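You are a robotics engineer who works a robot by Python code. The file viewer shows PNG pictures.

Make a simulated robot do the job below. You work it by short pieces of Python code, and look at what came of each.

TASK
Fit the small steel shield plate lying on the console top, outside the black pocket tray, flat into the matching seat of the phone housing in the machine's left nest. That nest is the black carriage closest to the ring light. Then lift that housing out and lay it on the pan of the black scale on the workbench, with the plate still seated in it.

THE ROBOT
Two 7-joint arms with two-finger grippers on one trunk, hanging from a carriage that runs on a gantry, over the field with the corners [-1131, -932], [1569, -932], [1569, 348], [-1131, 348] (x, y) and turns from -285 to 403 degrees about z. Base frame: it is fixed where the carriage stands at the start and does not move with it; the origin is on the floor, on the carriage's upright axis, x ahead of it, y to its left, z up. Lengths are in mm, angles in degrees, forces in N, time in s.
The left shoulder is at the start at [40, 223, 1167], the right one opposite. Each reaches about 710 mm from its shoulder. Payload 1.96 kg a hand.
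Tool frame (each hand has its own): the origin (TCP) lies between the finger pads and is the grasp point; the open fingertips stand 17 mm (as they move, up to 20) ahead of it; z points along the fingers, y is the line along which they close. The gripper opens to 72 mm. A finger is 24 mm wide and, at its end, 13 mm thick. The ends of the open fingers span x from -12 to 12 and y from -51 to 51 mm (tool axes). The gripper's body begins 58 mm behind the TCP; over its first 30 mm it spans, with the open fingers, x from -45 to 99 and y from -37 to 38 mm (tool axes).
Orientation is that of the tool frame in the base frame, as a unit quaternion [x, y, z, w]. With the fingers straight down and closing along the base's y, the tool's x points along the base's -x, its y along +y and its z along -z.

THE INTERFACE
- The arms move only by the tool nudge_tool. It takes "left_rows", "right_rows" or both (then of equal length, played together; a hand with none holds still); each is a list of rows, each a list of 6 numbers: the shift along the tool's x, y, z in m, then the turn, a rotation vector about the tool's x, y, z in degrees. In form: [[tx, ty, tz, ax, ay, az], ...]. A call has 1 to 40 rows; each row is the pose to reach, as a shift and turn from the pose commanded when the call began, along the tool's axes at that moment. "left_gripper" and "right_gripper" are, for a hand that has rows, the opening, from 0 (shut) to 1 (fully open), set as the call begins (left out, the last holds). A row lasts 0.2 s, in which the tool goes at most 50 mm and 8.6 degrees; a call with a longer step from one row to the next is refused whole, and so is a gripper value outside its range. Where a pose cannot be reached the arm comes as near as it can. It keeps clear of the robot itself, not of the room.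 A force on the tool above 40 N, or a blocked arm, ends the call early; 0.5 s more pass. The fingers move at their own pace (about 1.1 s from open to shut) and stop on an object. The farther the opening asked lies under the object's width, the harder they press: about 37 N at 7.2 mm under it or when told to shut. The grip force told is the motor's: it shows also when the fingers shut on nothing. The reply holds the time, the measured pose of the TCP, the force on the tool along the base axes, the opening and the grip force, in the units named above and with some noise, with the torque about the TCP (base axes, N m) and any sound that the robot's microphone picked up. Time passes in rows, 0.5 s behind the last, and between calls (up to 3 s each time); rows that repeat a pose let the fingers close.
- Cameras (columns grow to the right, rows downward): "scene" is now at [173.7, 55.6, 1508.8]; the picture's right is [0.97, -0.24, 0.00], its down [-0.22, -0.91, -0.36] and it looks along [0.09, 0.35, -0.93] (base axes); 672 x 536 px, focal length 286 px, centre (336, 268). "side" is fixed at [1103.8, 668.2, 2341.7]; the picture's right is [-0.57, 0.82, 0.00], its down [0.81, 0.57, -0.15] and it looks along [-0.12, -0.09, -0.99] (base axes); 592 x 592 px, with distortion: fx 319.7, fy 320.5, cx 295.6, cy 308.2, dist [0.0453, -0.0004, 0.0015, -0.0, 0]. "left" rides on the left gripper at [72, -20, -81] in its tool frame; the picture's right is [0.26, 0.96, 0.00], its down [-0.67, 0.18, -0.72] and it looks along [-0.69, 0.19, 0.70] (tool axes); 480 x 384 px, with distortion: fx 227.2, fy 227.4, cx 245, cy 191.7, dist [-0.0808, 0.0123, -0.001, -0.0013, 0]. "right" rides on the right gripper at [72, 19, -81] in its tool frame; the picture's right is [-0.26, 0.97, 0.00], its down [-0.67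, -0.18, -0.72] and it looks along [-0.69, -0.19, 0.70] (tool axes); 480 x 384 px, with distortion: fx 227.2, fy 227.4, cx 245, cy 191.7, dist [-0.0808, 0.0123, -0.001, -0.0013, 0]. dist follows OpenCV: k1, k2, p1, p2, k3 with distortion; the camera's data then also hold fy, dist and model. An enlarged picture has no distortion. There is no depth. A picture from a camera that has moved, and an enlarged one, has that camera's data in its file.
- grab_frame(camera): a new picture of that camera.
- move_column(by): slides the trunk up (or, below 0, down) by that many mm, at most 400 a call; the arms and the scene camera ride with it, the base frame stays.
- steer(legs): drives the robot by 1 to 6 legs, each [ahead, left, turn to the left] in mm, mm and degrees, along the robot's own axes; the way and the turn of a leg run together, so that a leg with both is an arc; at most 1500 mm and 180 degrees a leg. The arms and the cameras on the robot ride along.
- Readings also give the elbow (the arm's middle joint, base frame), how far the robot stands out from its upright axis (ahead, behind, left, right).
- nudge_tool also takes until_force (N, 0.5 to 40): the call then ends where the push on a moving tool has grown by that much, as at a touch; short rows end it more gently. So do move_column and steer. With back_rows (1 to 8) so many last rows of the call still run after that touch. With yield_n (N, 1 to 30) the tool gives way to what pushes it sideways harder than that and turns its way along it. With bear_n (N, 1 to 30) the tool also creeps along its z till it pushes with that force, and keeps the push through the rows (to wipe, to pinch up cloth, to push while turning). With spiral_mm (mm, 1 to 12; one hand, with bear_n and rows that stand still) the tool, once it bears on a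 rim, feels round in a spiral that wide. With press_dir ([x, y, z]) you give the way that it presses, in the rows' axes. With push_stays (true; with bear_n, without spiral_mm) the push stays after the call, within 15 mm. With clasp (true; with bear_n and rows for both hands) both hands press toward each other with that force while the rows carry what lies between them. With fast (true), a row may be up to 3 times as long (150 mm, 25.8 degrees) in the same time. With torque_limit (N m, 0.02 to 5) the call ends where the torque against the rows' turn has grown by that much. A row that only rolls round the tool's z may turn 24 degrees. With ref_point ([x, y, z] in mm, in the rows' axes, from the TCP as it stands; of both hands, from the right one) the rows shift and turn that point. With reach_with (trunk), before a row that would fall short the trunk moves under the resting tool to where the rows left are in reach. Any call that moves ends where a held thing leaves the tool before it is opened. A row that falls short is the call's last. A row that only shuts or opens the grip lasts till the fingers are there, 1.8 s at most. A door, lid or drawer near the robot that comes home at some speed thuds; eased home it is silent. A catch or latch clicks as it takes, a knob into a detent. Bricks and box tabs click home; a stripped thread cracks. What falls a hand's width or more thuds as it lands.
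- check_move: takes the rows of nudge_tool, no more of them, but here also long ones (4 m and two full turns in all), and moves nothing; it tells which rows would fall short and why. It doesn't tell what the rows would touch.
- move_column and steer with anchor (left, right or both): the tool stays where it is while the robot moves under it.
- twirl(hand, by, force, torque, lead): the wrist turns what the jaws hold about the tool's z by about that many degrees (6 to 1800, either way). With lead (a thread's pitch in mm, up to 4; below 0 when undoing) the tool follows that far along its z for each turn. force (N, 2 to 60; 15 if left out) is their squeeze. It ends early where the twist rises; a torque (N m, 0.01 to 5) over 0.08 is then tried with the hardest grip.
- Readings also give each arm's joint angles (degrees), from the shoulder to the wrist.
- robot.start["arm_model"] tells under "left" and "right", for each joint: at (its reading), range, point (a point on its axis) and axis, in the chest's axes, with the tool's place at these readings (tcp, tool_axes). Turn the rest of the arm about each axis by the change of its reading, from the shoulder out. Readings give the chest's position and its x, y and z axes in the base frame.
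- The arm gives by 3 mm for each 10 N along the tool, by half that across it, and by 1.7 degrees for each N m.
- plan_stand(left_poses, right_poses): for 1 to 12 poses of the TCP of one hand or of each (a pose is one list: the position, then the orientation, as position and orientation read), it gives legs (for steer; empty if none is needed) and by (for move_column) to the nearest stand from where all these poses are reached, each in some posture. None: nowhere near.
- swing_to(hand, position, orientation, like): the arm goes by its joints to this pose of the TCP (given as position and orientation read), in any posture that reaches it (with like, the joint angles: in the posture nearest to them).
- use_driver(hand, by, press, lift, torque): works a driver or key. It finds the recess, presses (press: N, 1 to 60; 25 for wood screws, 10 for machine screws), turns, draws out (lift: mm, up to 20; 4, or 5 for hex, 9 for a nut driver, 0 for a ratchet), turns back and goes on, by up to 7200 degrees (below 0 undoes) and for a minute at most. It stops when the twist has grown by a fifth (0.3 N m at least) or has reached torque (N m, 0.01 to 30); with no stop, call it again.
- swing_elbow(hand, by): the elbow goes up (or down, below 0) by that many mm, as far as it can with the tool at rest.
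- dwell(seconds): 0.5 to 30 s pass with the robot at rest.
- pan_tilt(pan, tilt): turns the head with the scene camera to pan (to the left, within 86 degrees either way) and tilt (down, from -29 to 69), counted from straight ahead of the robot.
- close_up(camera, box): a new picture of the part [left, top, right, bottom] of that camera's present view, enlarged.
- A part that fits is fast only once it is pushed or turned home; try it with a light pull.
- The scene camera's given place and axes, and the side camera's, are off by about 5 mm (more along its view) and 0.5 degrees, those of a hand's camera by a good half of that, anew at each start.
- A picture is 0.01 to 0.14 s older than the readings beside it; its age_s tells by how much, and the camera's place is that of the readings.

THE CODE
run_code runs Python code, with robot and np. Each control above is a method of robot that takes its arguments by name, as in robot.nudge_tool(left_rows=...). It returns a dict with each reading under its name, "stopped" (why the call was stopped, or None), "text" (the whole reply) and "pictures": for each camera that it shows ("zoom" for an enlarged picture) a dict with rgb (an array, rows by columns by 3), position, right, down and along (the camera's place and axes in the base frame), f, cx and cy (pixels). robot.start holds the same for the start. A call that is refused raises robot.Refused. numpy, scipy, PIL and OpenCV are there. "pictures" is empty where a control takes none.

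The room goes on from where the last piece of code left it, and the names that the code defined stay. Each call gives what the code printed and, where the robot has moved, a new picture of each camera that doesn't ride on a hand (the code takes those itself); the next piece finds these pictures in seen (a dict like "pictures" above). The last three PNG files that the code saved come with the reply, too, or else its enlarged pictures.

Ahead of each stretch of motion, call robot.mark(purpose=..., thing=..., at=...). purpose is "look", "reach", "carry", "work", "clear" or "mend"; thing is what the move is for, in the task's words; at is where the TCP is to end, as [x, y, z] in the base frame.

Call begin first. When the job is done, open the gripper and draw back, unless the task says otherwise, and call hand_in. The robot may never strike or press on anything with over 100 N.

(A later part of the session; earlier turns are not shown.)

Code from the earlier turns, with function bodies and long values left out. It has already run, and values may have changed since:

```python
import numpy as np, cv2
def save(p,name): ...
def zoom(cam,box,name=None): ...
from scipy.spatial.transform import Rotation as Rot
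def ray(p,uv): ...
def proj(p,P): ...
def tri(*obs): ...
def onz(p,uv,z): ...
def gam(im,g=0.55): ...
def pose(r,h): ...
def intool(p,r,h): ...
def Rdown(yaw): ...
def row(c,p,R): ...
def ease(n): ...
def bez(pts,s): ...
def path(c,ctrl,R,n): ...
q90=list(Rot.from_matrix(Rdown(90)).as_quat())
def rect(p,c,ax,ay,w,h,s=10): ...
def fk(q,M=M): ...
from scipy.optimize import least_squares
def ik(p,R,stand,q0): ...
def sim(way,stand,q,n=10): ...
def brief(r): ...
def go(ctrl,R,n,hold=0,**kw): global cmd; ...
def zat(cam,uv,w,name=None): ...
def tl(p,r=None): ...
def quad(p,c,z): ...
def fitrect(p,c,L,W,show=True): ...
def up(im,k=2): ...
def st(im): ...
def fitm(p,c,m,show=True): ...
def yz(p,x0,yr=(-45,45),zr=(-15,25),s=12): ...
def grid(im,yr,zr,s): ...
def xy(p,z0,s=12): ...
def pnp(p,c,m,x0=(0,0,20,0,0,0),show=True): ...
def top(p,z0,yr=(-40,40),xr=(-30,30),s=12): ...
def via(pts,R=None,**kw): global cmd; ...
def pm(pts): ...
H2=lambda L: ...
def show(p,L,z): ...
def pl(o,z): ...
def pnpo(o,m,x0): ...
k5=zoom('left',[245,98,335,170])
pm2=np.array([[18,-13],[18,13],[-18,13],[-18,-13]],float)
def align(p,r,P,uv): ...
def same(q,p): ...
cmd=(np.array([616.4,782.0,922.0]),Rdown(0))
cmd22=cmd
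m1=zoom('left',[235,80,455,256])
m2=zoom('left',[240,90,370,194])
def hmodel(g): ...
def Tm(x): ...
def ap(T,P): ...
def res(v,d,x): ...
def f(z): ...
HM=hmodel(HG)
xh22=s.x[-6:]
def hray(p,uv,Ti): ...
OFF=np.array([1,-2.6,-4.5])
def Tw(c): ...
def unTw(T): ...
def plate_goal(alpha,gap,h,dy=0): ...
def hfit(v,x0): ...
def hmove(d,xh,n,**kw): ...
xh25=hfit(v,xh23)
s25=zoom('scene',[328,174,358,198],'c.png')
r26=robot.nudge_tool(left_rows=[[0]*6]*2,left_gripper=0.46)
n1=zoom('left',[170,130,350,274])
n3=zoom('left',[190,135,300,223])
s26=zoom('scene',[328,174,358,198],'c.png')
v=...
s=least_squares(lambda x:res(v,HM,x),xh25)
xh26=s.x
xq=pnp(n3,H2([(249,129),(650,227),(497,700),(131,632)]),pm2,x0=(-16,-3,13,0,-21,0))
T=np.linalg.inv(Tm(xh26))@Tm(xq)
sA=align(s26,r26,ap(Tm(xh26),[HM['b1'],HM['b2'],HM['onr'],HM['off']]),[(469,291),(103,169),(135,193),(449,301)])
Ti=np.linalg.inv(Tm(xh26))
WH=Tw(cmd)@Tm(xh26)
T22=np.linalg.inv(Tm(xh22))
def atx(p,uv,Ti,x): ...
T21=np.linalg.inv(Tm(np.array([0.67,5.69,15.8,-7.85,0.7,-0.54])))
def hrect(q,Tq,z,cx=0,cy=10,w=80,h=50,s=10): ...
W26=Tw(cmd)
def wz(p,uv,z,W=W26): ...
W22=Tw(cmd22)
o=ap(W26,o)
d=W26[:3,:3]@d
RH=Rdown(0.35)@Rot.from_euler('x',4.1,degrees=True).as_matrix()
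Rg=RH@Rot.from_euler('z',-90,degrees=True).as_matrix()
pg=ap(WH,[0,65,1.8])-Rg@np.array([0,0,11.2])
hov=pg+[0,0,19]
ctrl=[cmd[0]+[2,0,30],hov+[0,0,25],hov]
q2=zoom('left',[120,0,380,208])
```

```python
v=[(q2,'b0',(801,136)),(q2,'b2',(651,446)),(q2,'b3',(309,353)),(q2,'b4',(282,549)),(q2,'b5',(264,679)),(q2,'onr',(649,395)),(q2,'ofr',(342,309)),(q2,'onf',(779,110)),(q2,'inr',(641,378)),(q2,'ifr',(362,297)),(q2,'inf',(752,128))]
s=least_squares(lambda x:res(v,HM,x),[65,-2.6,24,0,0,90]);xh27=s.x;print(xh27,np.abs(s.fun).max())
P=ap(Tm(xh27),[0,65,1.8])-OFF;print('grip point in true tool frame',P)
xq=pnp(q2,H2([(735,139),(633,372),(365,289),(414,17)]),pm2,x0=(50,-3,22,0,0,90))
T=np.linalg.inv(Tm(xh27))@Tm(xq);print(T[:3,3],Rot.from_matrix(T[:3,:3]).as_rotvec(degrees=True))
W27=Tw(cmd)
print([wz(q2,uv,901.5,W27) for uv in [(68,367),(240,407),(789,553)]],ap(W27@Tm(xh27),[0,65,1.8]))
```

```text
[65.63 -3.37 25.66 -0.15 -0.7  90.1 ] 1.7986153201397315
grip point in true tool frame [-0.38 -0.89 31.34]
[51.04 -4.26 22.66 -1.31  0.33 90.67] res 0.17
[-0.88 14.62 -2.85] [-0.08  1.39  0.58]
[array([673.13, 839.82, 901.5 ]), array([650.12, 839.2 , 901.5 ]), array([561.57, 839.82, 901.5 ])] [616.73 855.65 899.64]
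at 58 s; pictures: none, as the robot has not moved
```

```python
tg=cmd[0]+cmd[1]@np.array([-0.6,-0.9,20.3])
r28=go([cmd[0]+cmd[1]@np.array([-0.9,-0.9,8]),tg],cmd[1],6,until_force=6)
q3=zoom('left',[110,0,390,224]);save(up(gam(q3['rgb'],.65)),'a.png')
if not r28['stopped']:
    r29=robot.nudge_tool(left_rows=[[0]*6]*3,left_gripper=0.75);brief(r29)
q4=zoom('left',[110,0,390,224]);save(up(gam(q4['rgb'],.65)),'b.png')
s29=zoom('scene',[305,140,375,196],'c.png')
```

```text
{'t': 59.5, 'stopped': None, 'left_position': [618.2, 855.4, 910.1], 'left_orientation': [0.709, -0.704, 0.027, 0.027], 'left_force': [1.0, -0.4, 0.8], 'left_torque': [0.02, 0.01, -0.03], 'left_finger_gap': 71.7, 'left_gripper_force': 0.1, 'left_joint angles': [143.0, 46.8, -31.8, 88.0, 9.8, -38.9, 30.7], 'chest position': [332.5, 313.4, 1167.1]}
 tool z [  0.02  -4.37 -57.13] yaw -269.6
 > left joints allow a turn about the tool's z of: [250.0, -170.0]
{'t': 60.8, 'stopped': None, 'left_position': [617.5, 857.5, 912.0], 'left_orientation': [0.71, -0.703, 0.027, 0.027], 'left_force': [-1.1, -1.0, 4.2], 'left_torque': [0.0, 0.0, 0.0], 'left_finger_gap': 62.0, 'left_gripper_force': 36.4, 'left_joint angles': [143.1, 46.7, -31.8, 88.0, 9.9, -39.0, 30.7], 'chest position': [332.5, 313.5, 1167.1]}
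 tool z [  0.02  -4.37 -57.13] yaw -269.43
 > left joints allow a turn about the tool's z of: [250.0, -170.0]
at 61 s; pictures: scene, side, a.png, b.png, c.png
```

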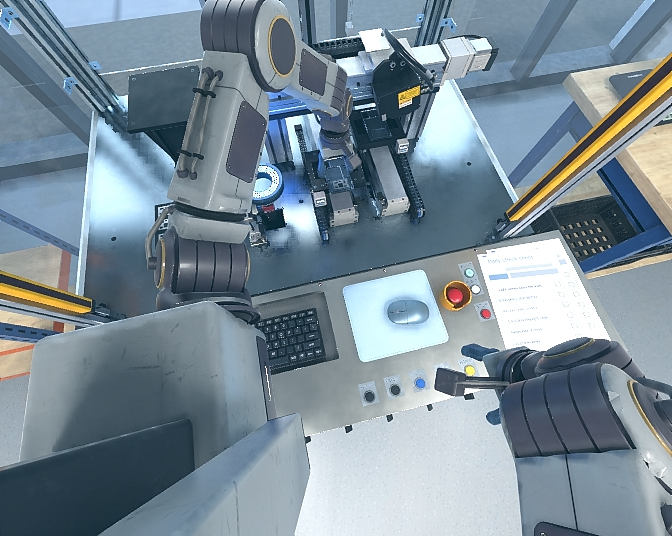

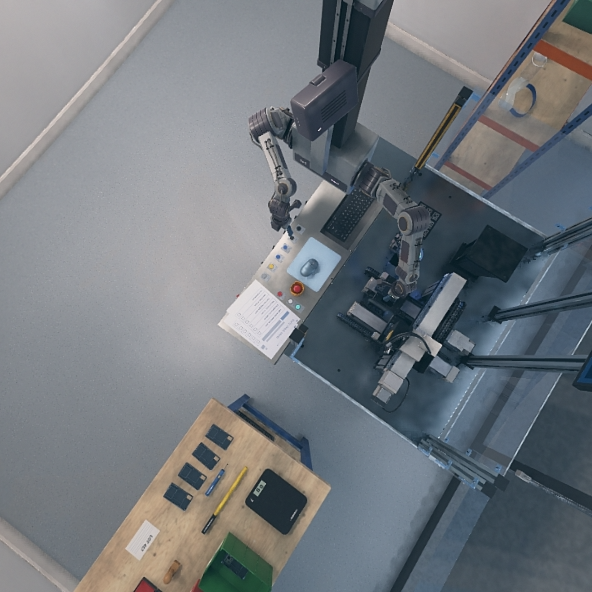

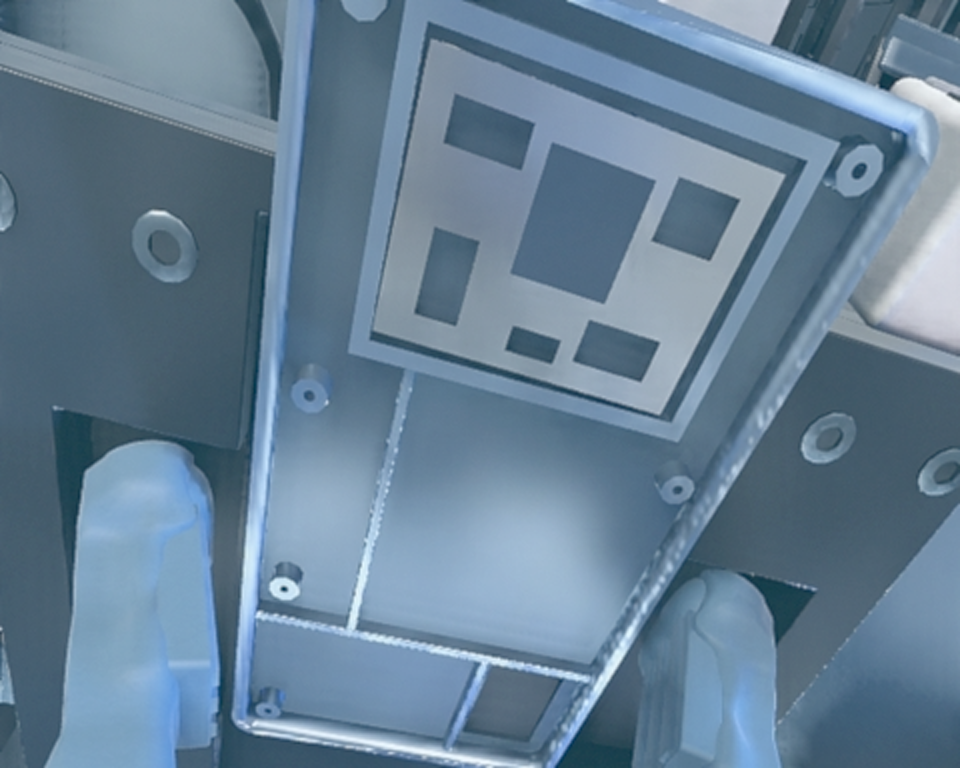

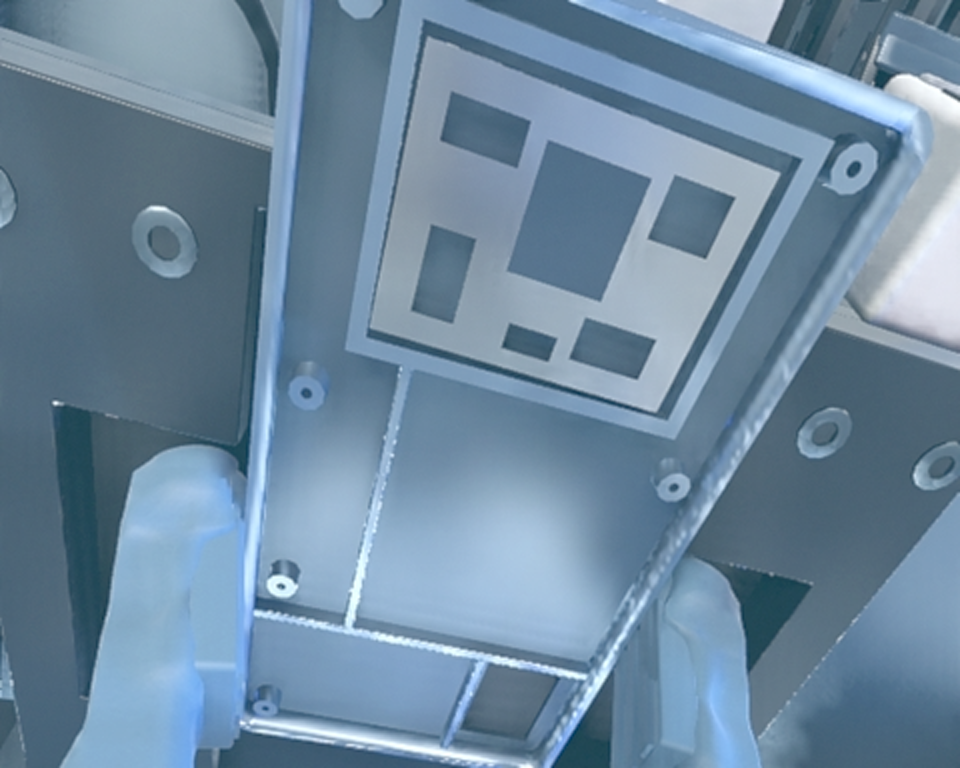

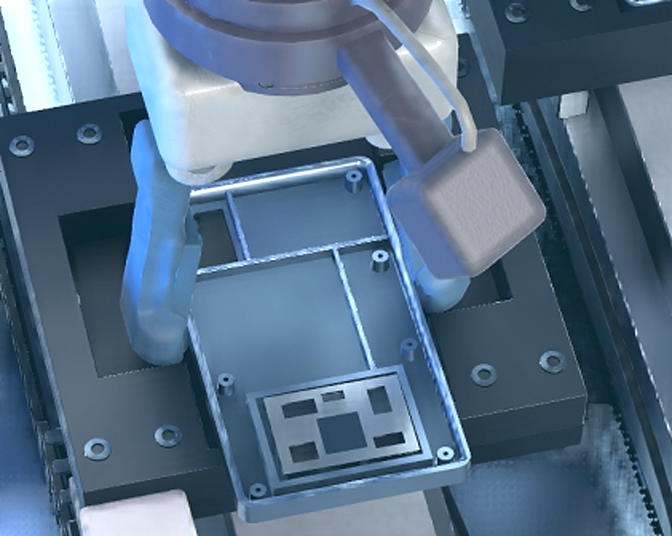

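```python
robot.mark(purpose='carry',thing='phone housing',at=[1628,962,885])
r30=go([cmd[0]+[0,0,22],cmd[0]+[0,-4,38]],Rdown(90.35),8,until_force=15)
q5=zoom('left',[110,0,390,224]);save(up(gam(q5['rgb'],.65)),'b.png')
s30=zoom('scene',[305,130,385,194],'c.png')
```

```text
{'t': 63.1, 'stopped': None, 'left_position': [617.1, 852.5, 949.2], 'left_orientation': [0.711, -0.704, 0.004, 0.002], 'left_force': [-0.4, 0.7, 0.3], 'left_torque': [0.01, -0.03, -0.03], 'left_finger_gap': 62.0, 'left_gripper_force': 35.6, 'left_joint angles': [150.2, 40.6, -35.3, 94.0, 12.1, -37.7, 31.7], 'chest position': [332.5, 313.4, 1167.1]}
 tool z [  0.16  -0.49 -57.3 ] yaw -269.43
 > left joints allow a turn about the tool's z of: [250.0, -170.0]
at 63 s; pictures: scene, side, b.png, c.png
```

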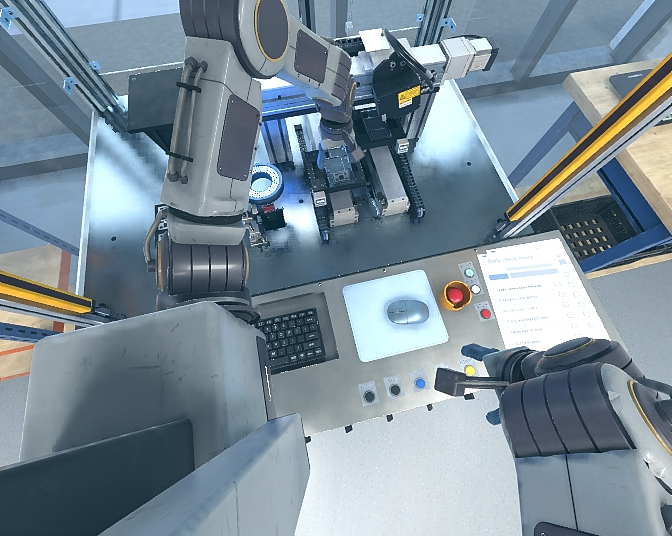

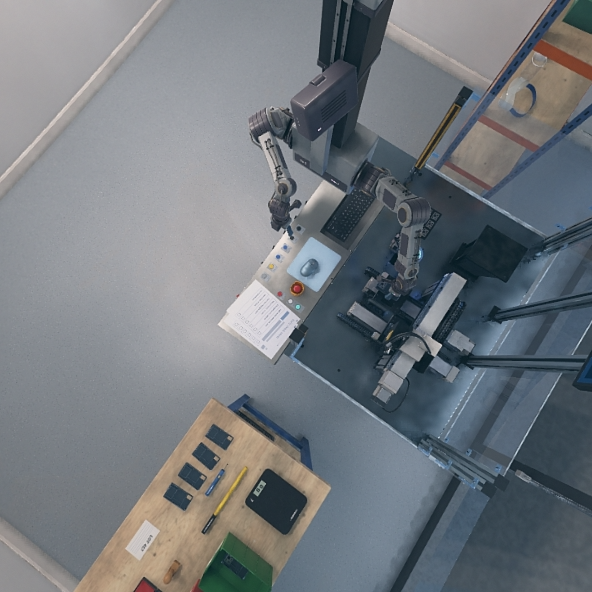

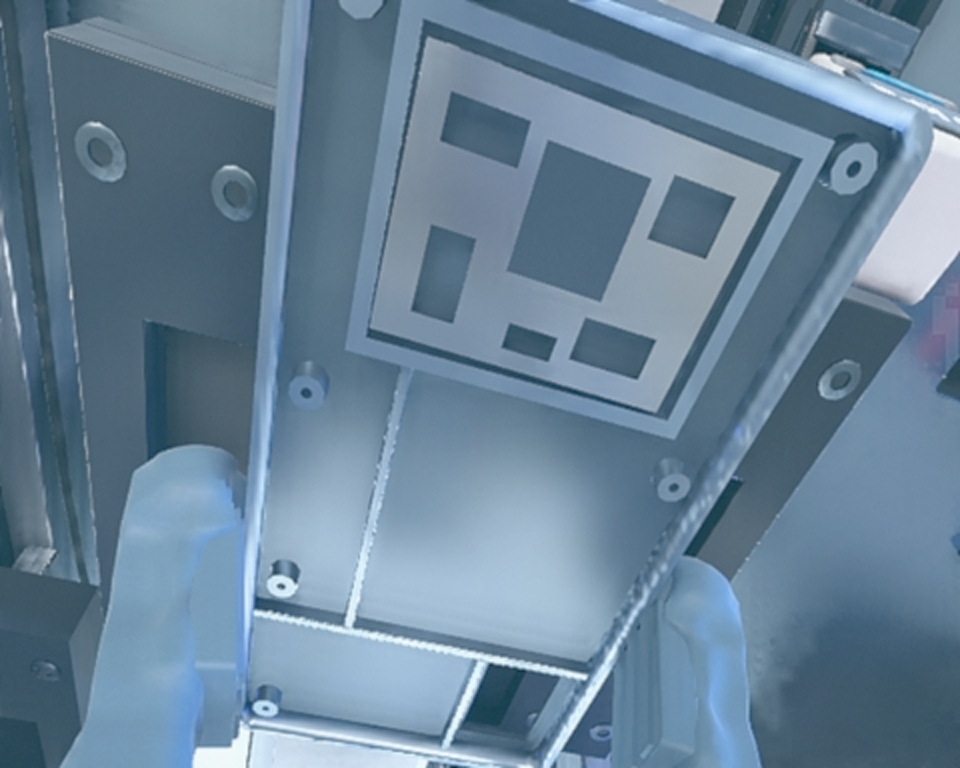

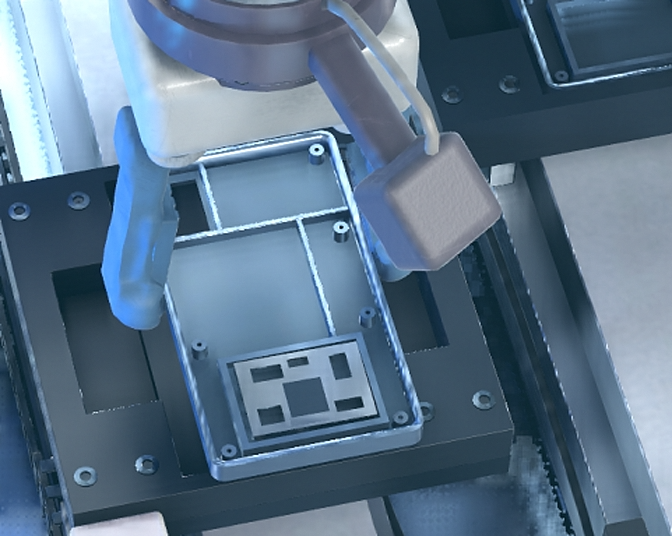

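```python
ctrl=[[617,780,968],[612,680,968]]
print(robot.check_move(left_rows=path(cmd,ctrl,Rdown(90.35),11))['text'])
r31=go(ctrl,Rdown(90.35),11)
print(r31['left_elbow'],r31['stands out'],r31['robot x, y, heading'],r31['chest axes'],r31['right_position'])
print(robot.plan_stand(left_poses=[[1628,962,880]+q90,[1628,962,960]+q90])['text'])
q6=zoom('left',[110,0,390,224]);save(up(gam(q6['rgb'],.65)),'b.png')
s31=zoom('scene',[592,50,672,114],'c.png')
d31=zoom('side',[230,455,320,545],'a.png')
```

```text
every row is in reach
{'t': 65.7, 'stopped': None, 'left_position': [612.1, 678.6, 968.9], 'left_orientation': [0.711, -0.704, 0.004, 0.002], 'left_force': [0.1, 0.3, -1.5], 'left_torque': [0.02, 0.01, 0.01], 'left_finger_gap': 62.0, 'left_gripper_force': 36.1, 'left_joint angles': [160.4, 26.0, -19.3, 128.6, 17.1, -22.4, 55.4], 'chest position': [332.5, 313.4, 1167.1]}
 tool z [  0.16  -0.49 -57.3 ] yaw -269.43
 > left joints allow a turn about the tool's z of: [230.0, -120.0]
[472.9, 659.2, 1378.0] [413.0, 94.0, 414.0, 280.0] [331.3, 309.0, 0.2] [[1.0, 0.0062, 0.0], [-0.0062, 1.0, 0.0], [0.0, 0.0, 1.0]] [700.3, 318.0, 1084.5]
legs: [[1122.8, 24.7, 0.0]]
by: 0.0
at 66 s; pictures: scene, side, b.png, c.png, a.png
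```

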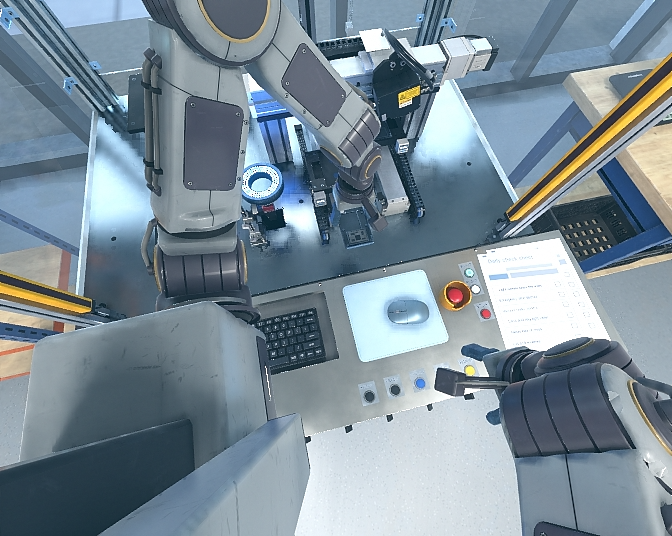

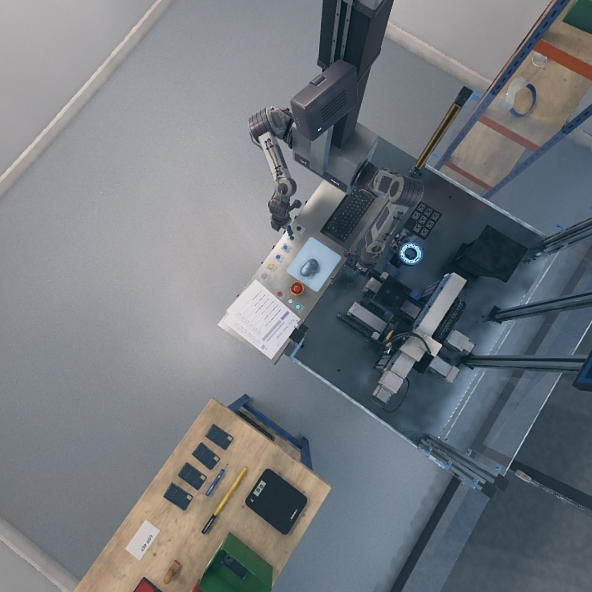

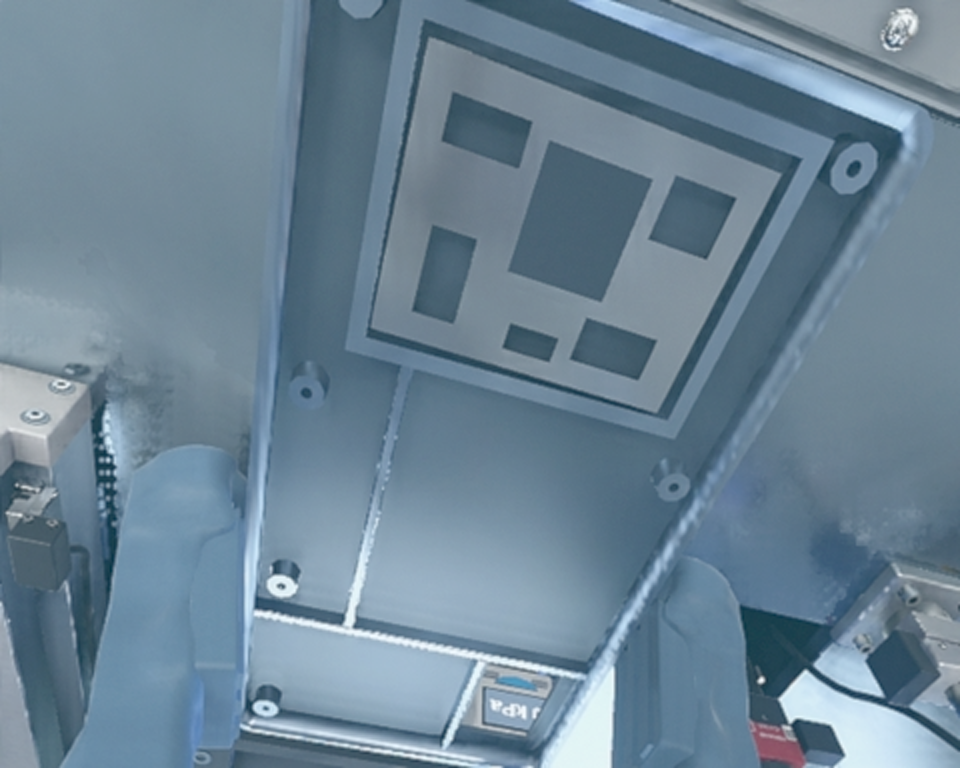

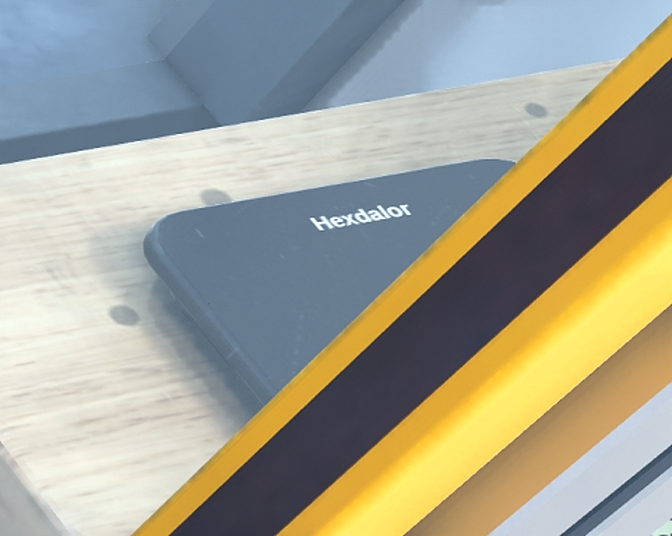

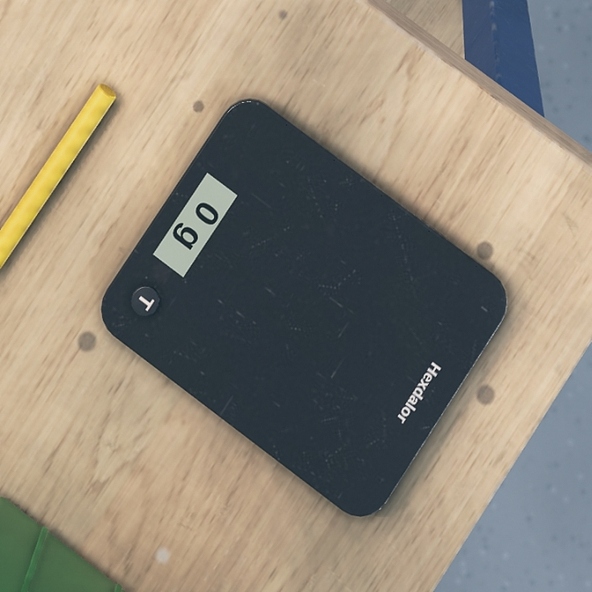

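```python
print('logo',tri((s31,(319,225)),(d31,(433,367))))
r32=robot.steer(legs=[[290,-230,0],[470,-3,0],[300,243,0]]);brief(r32);print(r32['robot x, y, heading'],r32['chest axes'])
q7=robot.grab_frame(camera='left')['pictures']['left'];save(up(q7['rgb']),'a.png')
sc=robot.grab_frame(camera='scene')['pictures']['scene']
uv=proj(sc,[1630,935,870])[0];print(uv)
s32=zat('scene',uv,110,'b.png')
```

```text
logo (array([1611.67, 1020.52,  886.26]), np.float64(2.7816647317955043))
{'t': 72.7, 'stopped': None, 'left_position': [1661.2, 700.2, 969.1], 'left_orientation': [0.714, -0.701, 0.002, -0.001], 'left_force': [-0.3, -0.3, -0.3], 'left_torque': [0.03, 0.01, 0.0], 'left_finger_gap': 62.0, 'left_gripper_force': 35.8, 'left_joint angles': [160.5, 25.7, -19.2, 129.0, 17.3, -22.0, 55.8], 'chest position': [1385.8, 329.9, 1166.4]}
 tool z [  0.24  -0.08 -57.3 ] yaw -268.95
[1382.4, 327.6, 1.0] [[0.9999, 0.0163, 0.0001], [-0.0163, 0.9999, -0.0001], [-0.0001, 0.0001, 1.0]]
[317.07 167.04]
at 73 s; pictures: scene, side, a.png, b.png
```

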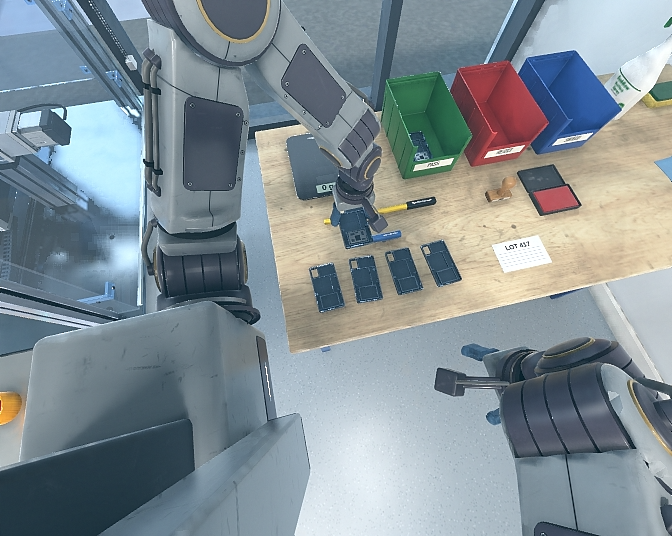

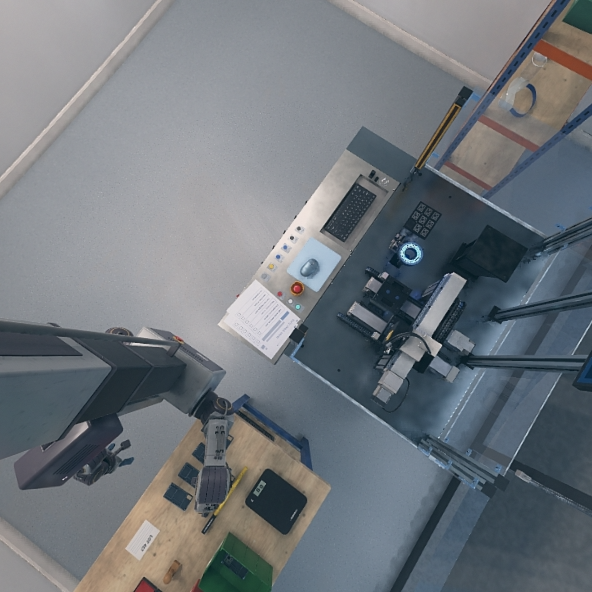

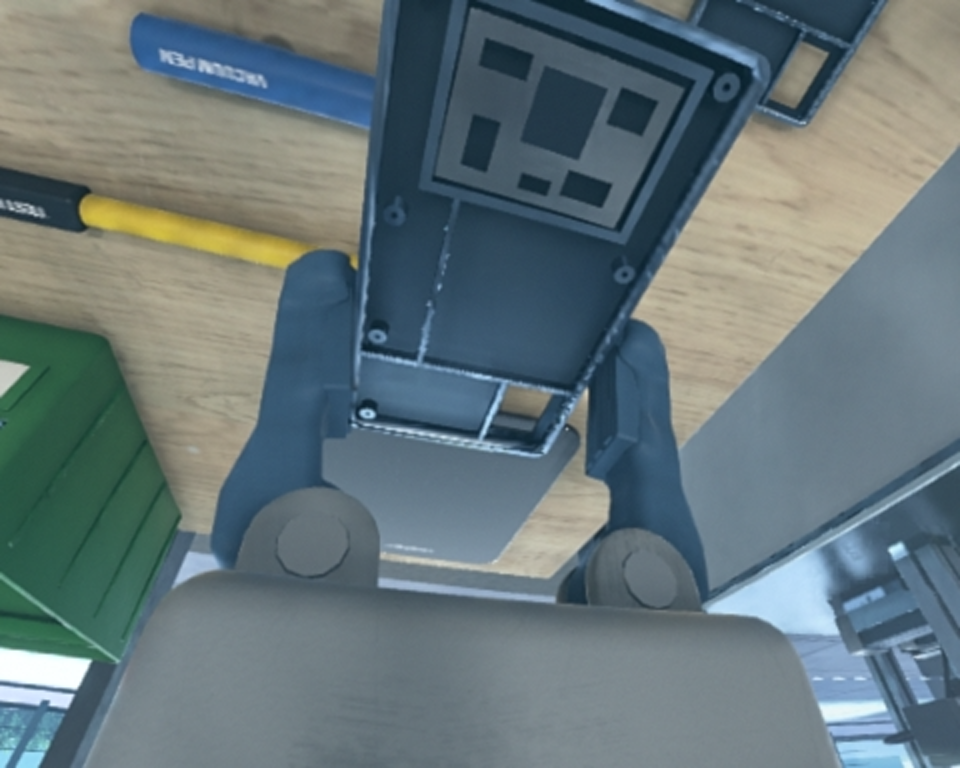

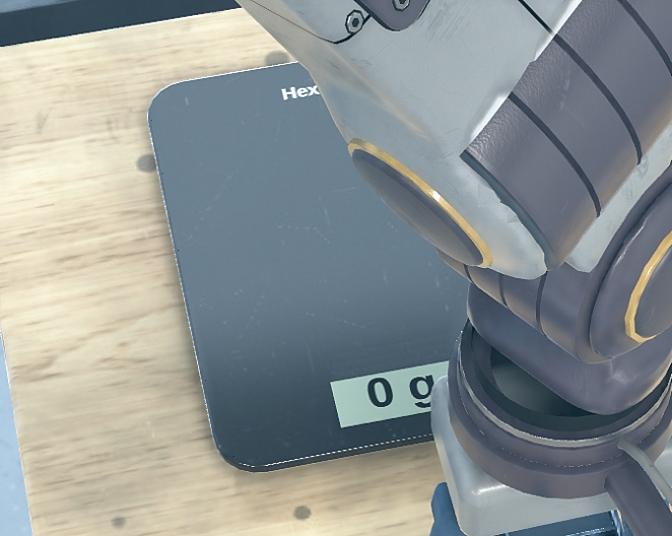

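```python
cmd=(np.array([1661.0,700.5,968.3]),Rdown(91.0))
def fixs(p):
    q=dict(p);q['position']=p['position']-4.5*p['right']+8.8*p['down'];return q
def hw(p,c):
    q=tl(p);W=Tw(c);q['position']=ap(W,q['position'])
    for k in ['right','down','along']: q[k]=W[:3,:3]@q[k]
    return q
print('H',tri((s32,(288,94)),(d31,(433,367))),tri((fixs(s32),(288,94)),(fixs(s31),(319,225))))
print('lcd',tri((s32,(330,381)),(d31,(237,196))),tri((fixs(s32),(330,381)),(d31,(237,196))))
q8=zoom('left',[170,190,310,302]);save(up(q8['rgb']),'a.png')
print('H by hand cam',tri((fixs(s32),(288,94)),(hw(q7,cmd),H2([(430,550)])[0])))
for z in [865,875]: print([onz(fixs(s32),uv,z) for uv in [(145,88),(222,473),(330,381),(288,94)]])
v=[(q6,'b0',(854,167)),(q6,'b2',(674,487)),(q6,'b3',(307,393)),(q6,'b4',(281,586)),(q6,'b5',(264,708)),(q6,'onr',(675,438)),(q6,'ofr',(345,349)),(q6,'onf',(835,140)),(q6,'inr',(667,419)),(q6,'ifr',(367,335)),(q6,'inf',(803,160)),(q6,'iff',(423,19))]
s=least_squares(lambda x:res(v,HM,x),[65,-2.6,5,0,0,90]);xg=s.x;print(xg,np.abs(s.fun).max())
print(ap(Tm(xg),[[0,-5.5,5.3],[0,65,5.3],[0,104.5,5.3]])-OFF)
```

```text
H (array([1620.37, 1027.46,  878.8 ]), np.float64(7.299042772788539)) (array([1620.64, 1020.9 ,  876.73]), np.float64(2.2515156505182787))
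lcd (array([1608.74,  866.31,  876.24]), np.float64(6.196973575952101)) (array([1606.97,  865.58,  868.44]), np.float64(1.716167929780061))
H by hand cam (array([1620.87, 1036.39,  863.66]), np.float64(1.4862370500015596))
[array([1556.07, 1055.01,  865.  ]), array([1553.65,  832.45,  865.  ]), array([1608.81,  869.25,  865.  ]), array([1622.07, 1036.1 ,  865.  ])]
[array([1556.02, 1044.5 ,  875.  ]), array([1553.63,  825.41,  875.  ]), array([1607.94,  861.63,  875.  ]), array([1620.99, 1025.88,  875.  ])]
[66.34 -1.97  4.79  0.12 -0.81 90.42] 1.357647950347598
[[ 70.79   0.62  14.63]
 [  0.3    0.1   14.09]
 [-39.2   -0.19  13.78]]
at 73 s; pictures: a.png
```

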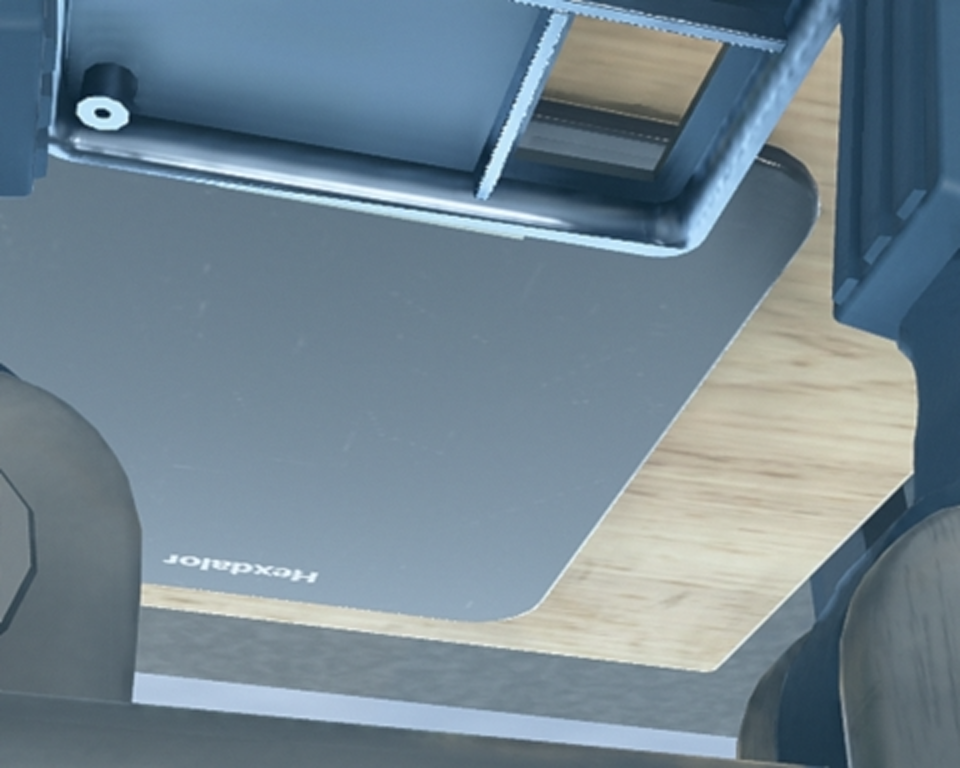

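```python
cmd32=cmd
print(tri((fixs(s32),(330,381)),(hw(q8,cmd),H2([(523,238)])[0])),tri((fixs(s32),(288,94)),(hw(q8,cmd),H2([(303,577)])[0])))
Rs=Rdown(90)@Rot.from_euler('y',-3,degrees=True).as_matrix()
ctrl=[[1645,900,970],[1638,965,950],[1638,965,899]]
ck=robot.check_move(left_rows=path(cmd,ctrl,Rs,16)+[row(cmd,[1638,965,875],Rs)])['text'];print(ck)
if ck.startswith('every row'):
    robot.mark(purpose='carry',thing='phone housing',at=[1638,965,884])
    r33=go(ctrl,Rs,16)
    q9=robot.grab_frame(camera='left')['pictures']['left'];save(up(q9['rgb']),'a.png')
    s33=zat('scene',[320,165],110,'b.png')
    d33=zoom('side',[230,455,320,545],'c.png')
```

```text
(array([1608.34,  868.62,  864.99]), np.float64(0.6716493475384707)) (array([1621.7 , 1036.01,  864.78]), np.float64(0.4320782372405931))
every row is in reach
{'t': 76.2, 'stopped': None, 'left_position': [1637.9, 964.0, 900.1], 'left_orientation': [-0.706, 0.708, 0.016, 0.021], 'left_force': [-0.2, -0.6, 0.6], 'left_torque': [-0.02, 0.02, 0.0], 'left_finger_gap': 62.0, 'left_gripper_force': 35.9, 'left_joint angles': [135.8, 53.6, -34.8, 72.1, 7.2, -40.1, 23.4], 'chest position': [1386.1, 330.2, 1166.4]}
 tool z [  0.41   3.   -57.22] yaw 89.83
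 > left joints allow a turn about the tool's z of: [260.0, -190.0]
at 76 s; pictures: scene, side, a.png, b.png, c.png
```

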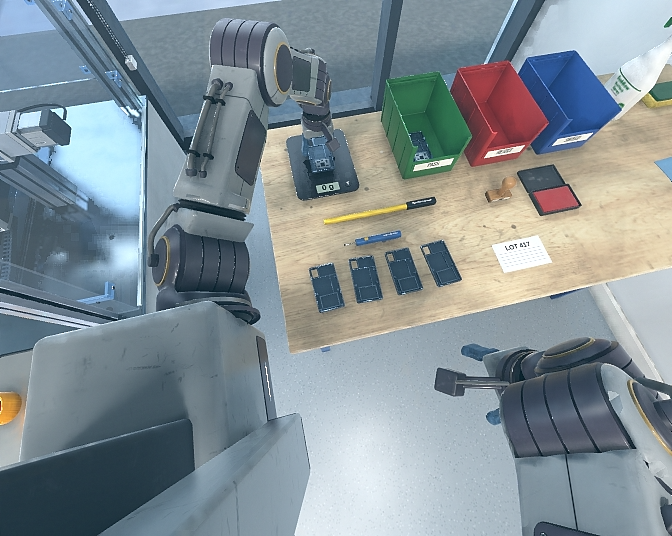

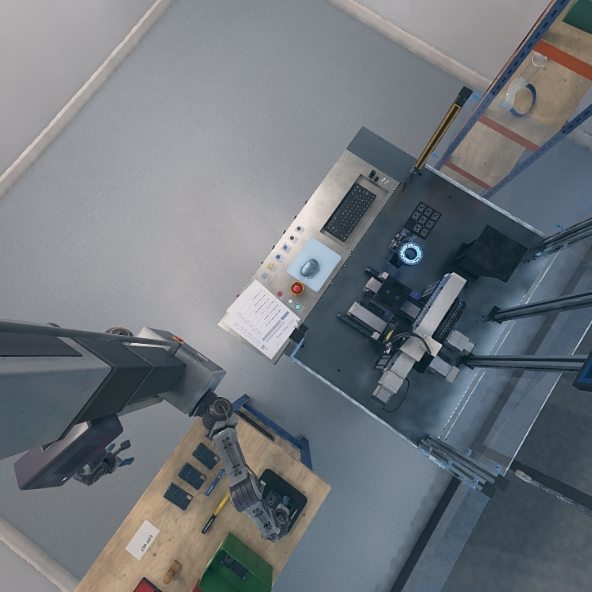

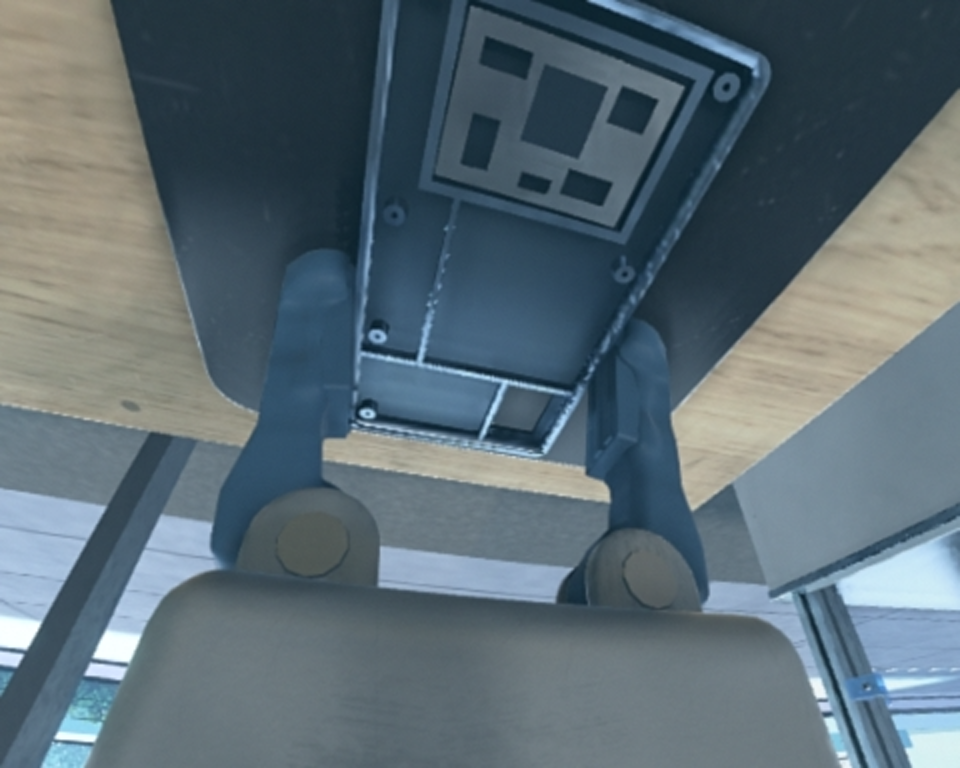

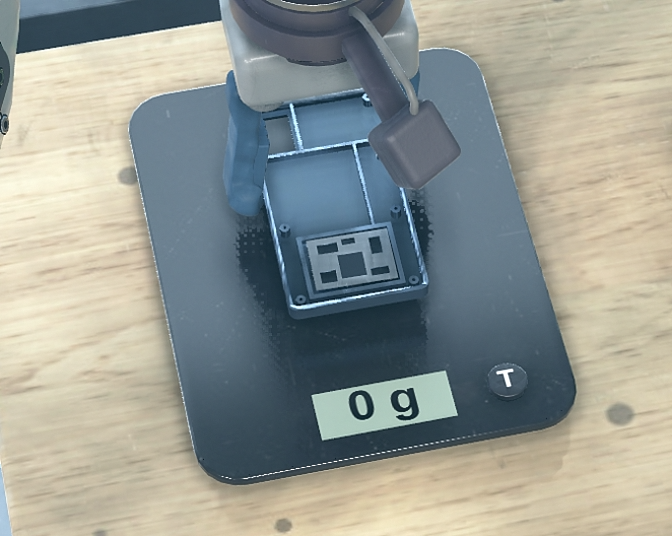

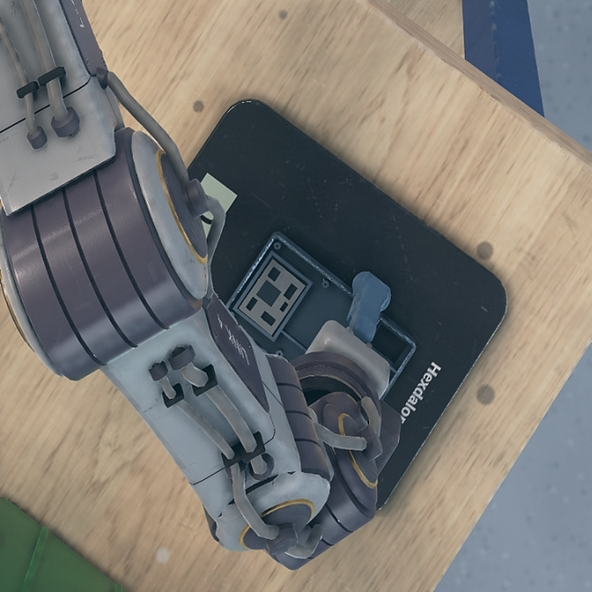

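```python
r34=via([[1638,965,z] for z in [897,893.5,890.5,888.5,887.3]+list(np.arange(886.6,878,-0.7))],until_force=2.5)
q10=zoom('left',[110,0,390,224]);save(up(gam(q10['rgb'],.65)),'a.png')
s34=zat('scene',[320,165],90,'b.png')
```

```text
{'t': 78.6, 'stopped': "stopped in row 9 (left hand): the force on the tool changed by as much as was asked; the commanded pose now lies on the row's line, as far along as the tool got", 'left_position': [1637.3, 964.9, 887.3], 'left_orientation': [0.707, -0.707, -0.017, -0.021], 'left_force': [0.8, 0.5, 0.4], 'left_torque': [-0.01, 0.05, 0.0], 'left_finger_gap': 62.0, 'left_gripper_force': 36.5, 'left_joint angles': [132.9, 54.8, -32.7, 71.0, 6.9, -39.2, 23.6], 'chest position': [1386.1, 330.2, 1166.4]}
 tool z [  0.32   3.08 -57.22] yaw 89.99
 > left joints allow a turn about the tool's z of: [260.0, -190.0]
 > stopped in row 9 (left hand): the force on the tool changed by as much as was asked; the commanded pose now lies on the row's line, as far along as the tool got
at 79 s; pictures: scene, side, a.png, b.png
```

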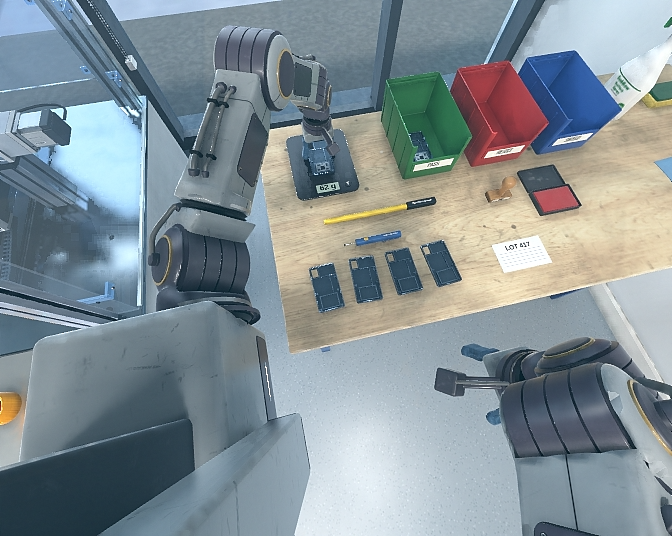

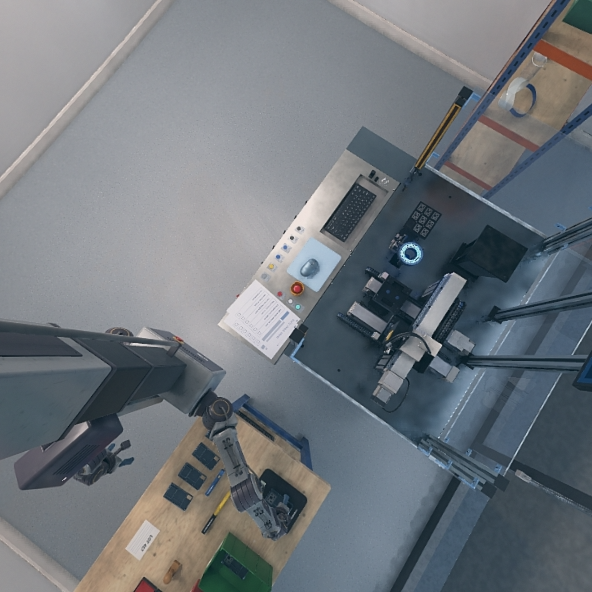

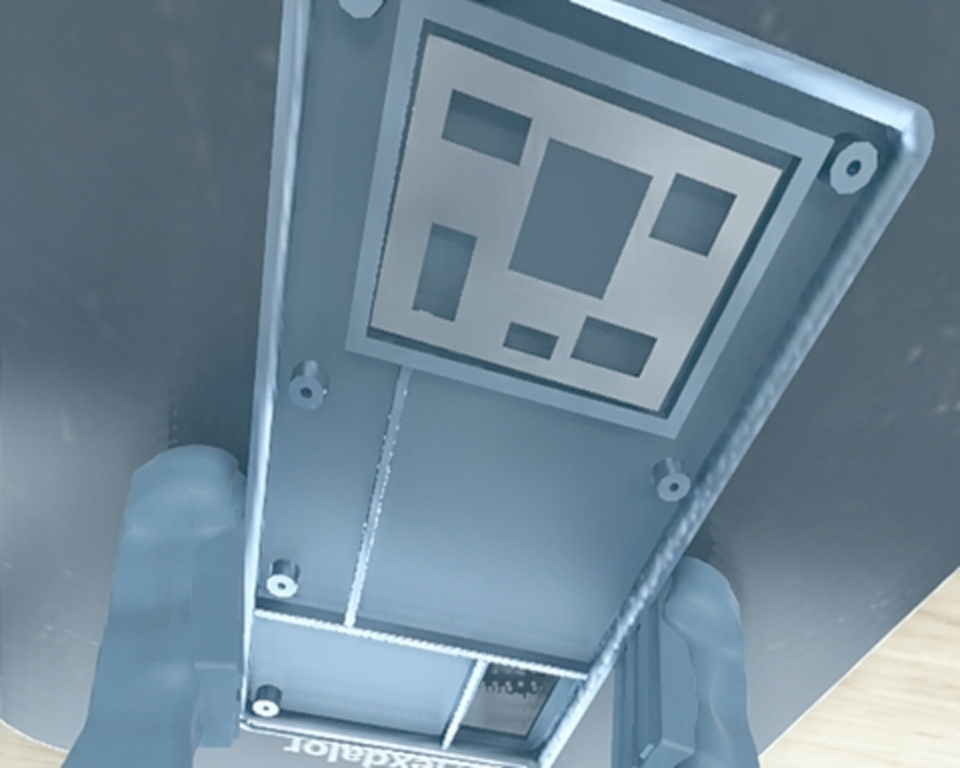

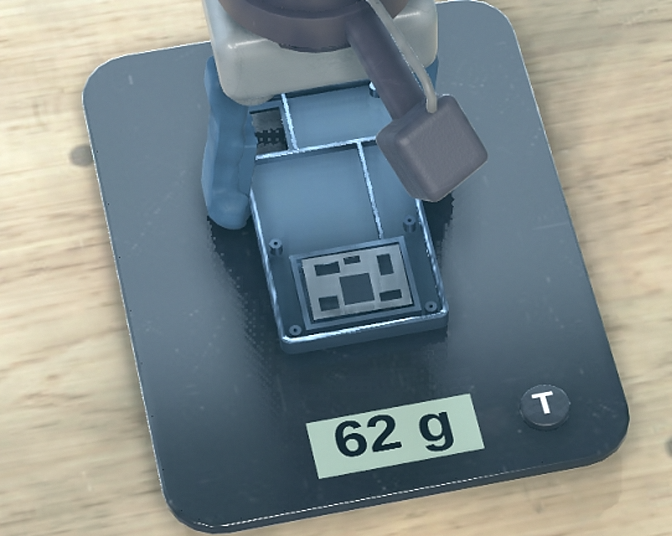

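```python
cmd=(np.array([1638,965,886.3]),Rs)
robot.mark(purpose='clear',thing='phone housing',at=[1690,830,1010])
rows=[[0]*6]*2+path(cmd,[[1638,965,960],[1638,965,1010],[1690,830,1010]],Rdown(90),12)
r35=robot.nudge_tool(left_rows=rows,left_gripper=1.0);brief(r35)
cmd=(np.array([1690,830,1010.]),Rdown(90))
s35=zat('scene',[320,167],90,'a.png')
ql=robot.grab_frame(camera='left')['pictures']['left']
uv=proj(hw(ql,cmd),[1638,915,872])[0]
q11=zat('left',uv,80);save(up(gam(q11['rgb'],.7)),'b.png')
d35=zoom('side',[200,100,560,460],'c.png')
```

```text
{'t': 82.0, 'stopped': None, 'left_position': [1690.4, 830.6, 1012.4], 'left_orientation': [0.708, -0.706, -0.002, 0.0], 'left_force': [-0.1, 0.5, 0.1], 'left_torque': [-0.01, -0.02, 0.03], 'left_finger_gap': 71.8, 'left_gripper_force': 0.0, 'left_joint angles': [157.5, 30.2, -31.9, 100.1, 15.5, -43.3, 36.9], 'chest position': [1386.1, 330.2, 1166.4]}
 tool z [ -0.16   0.16 -57.3 ] yaw -269.84
 > left joints allow a turn about the tool's z of: [250.0, -160.0]
at 82 s; pictures: scene, side, a.png, b.png, c.png
```

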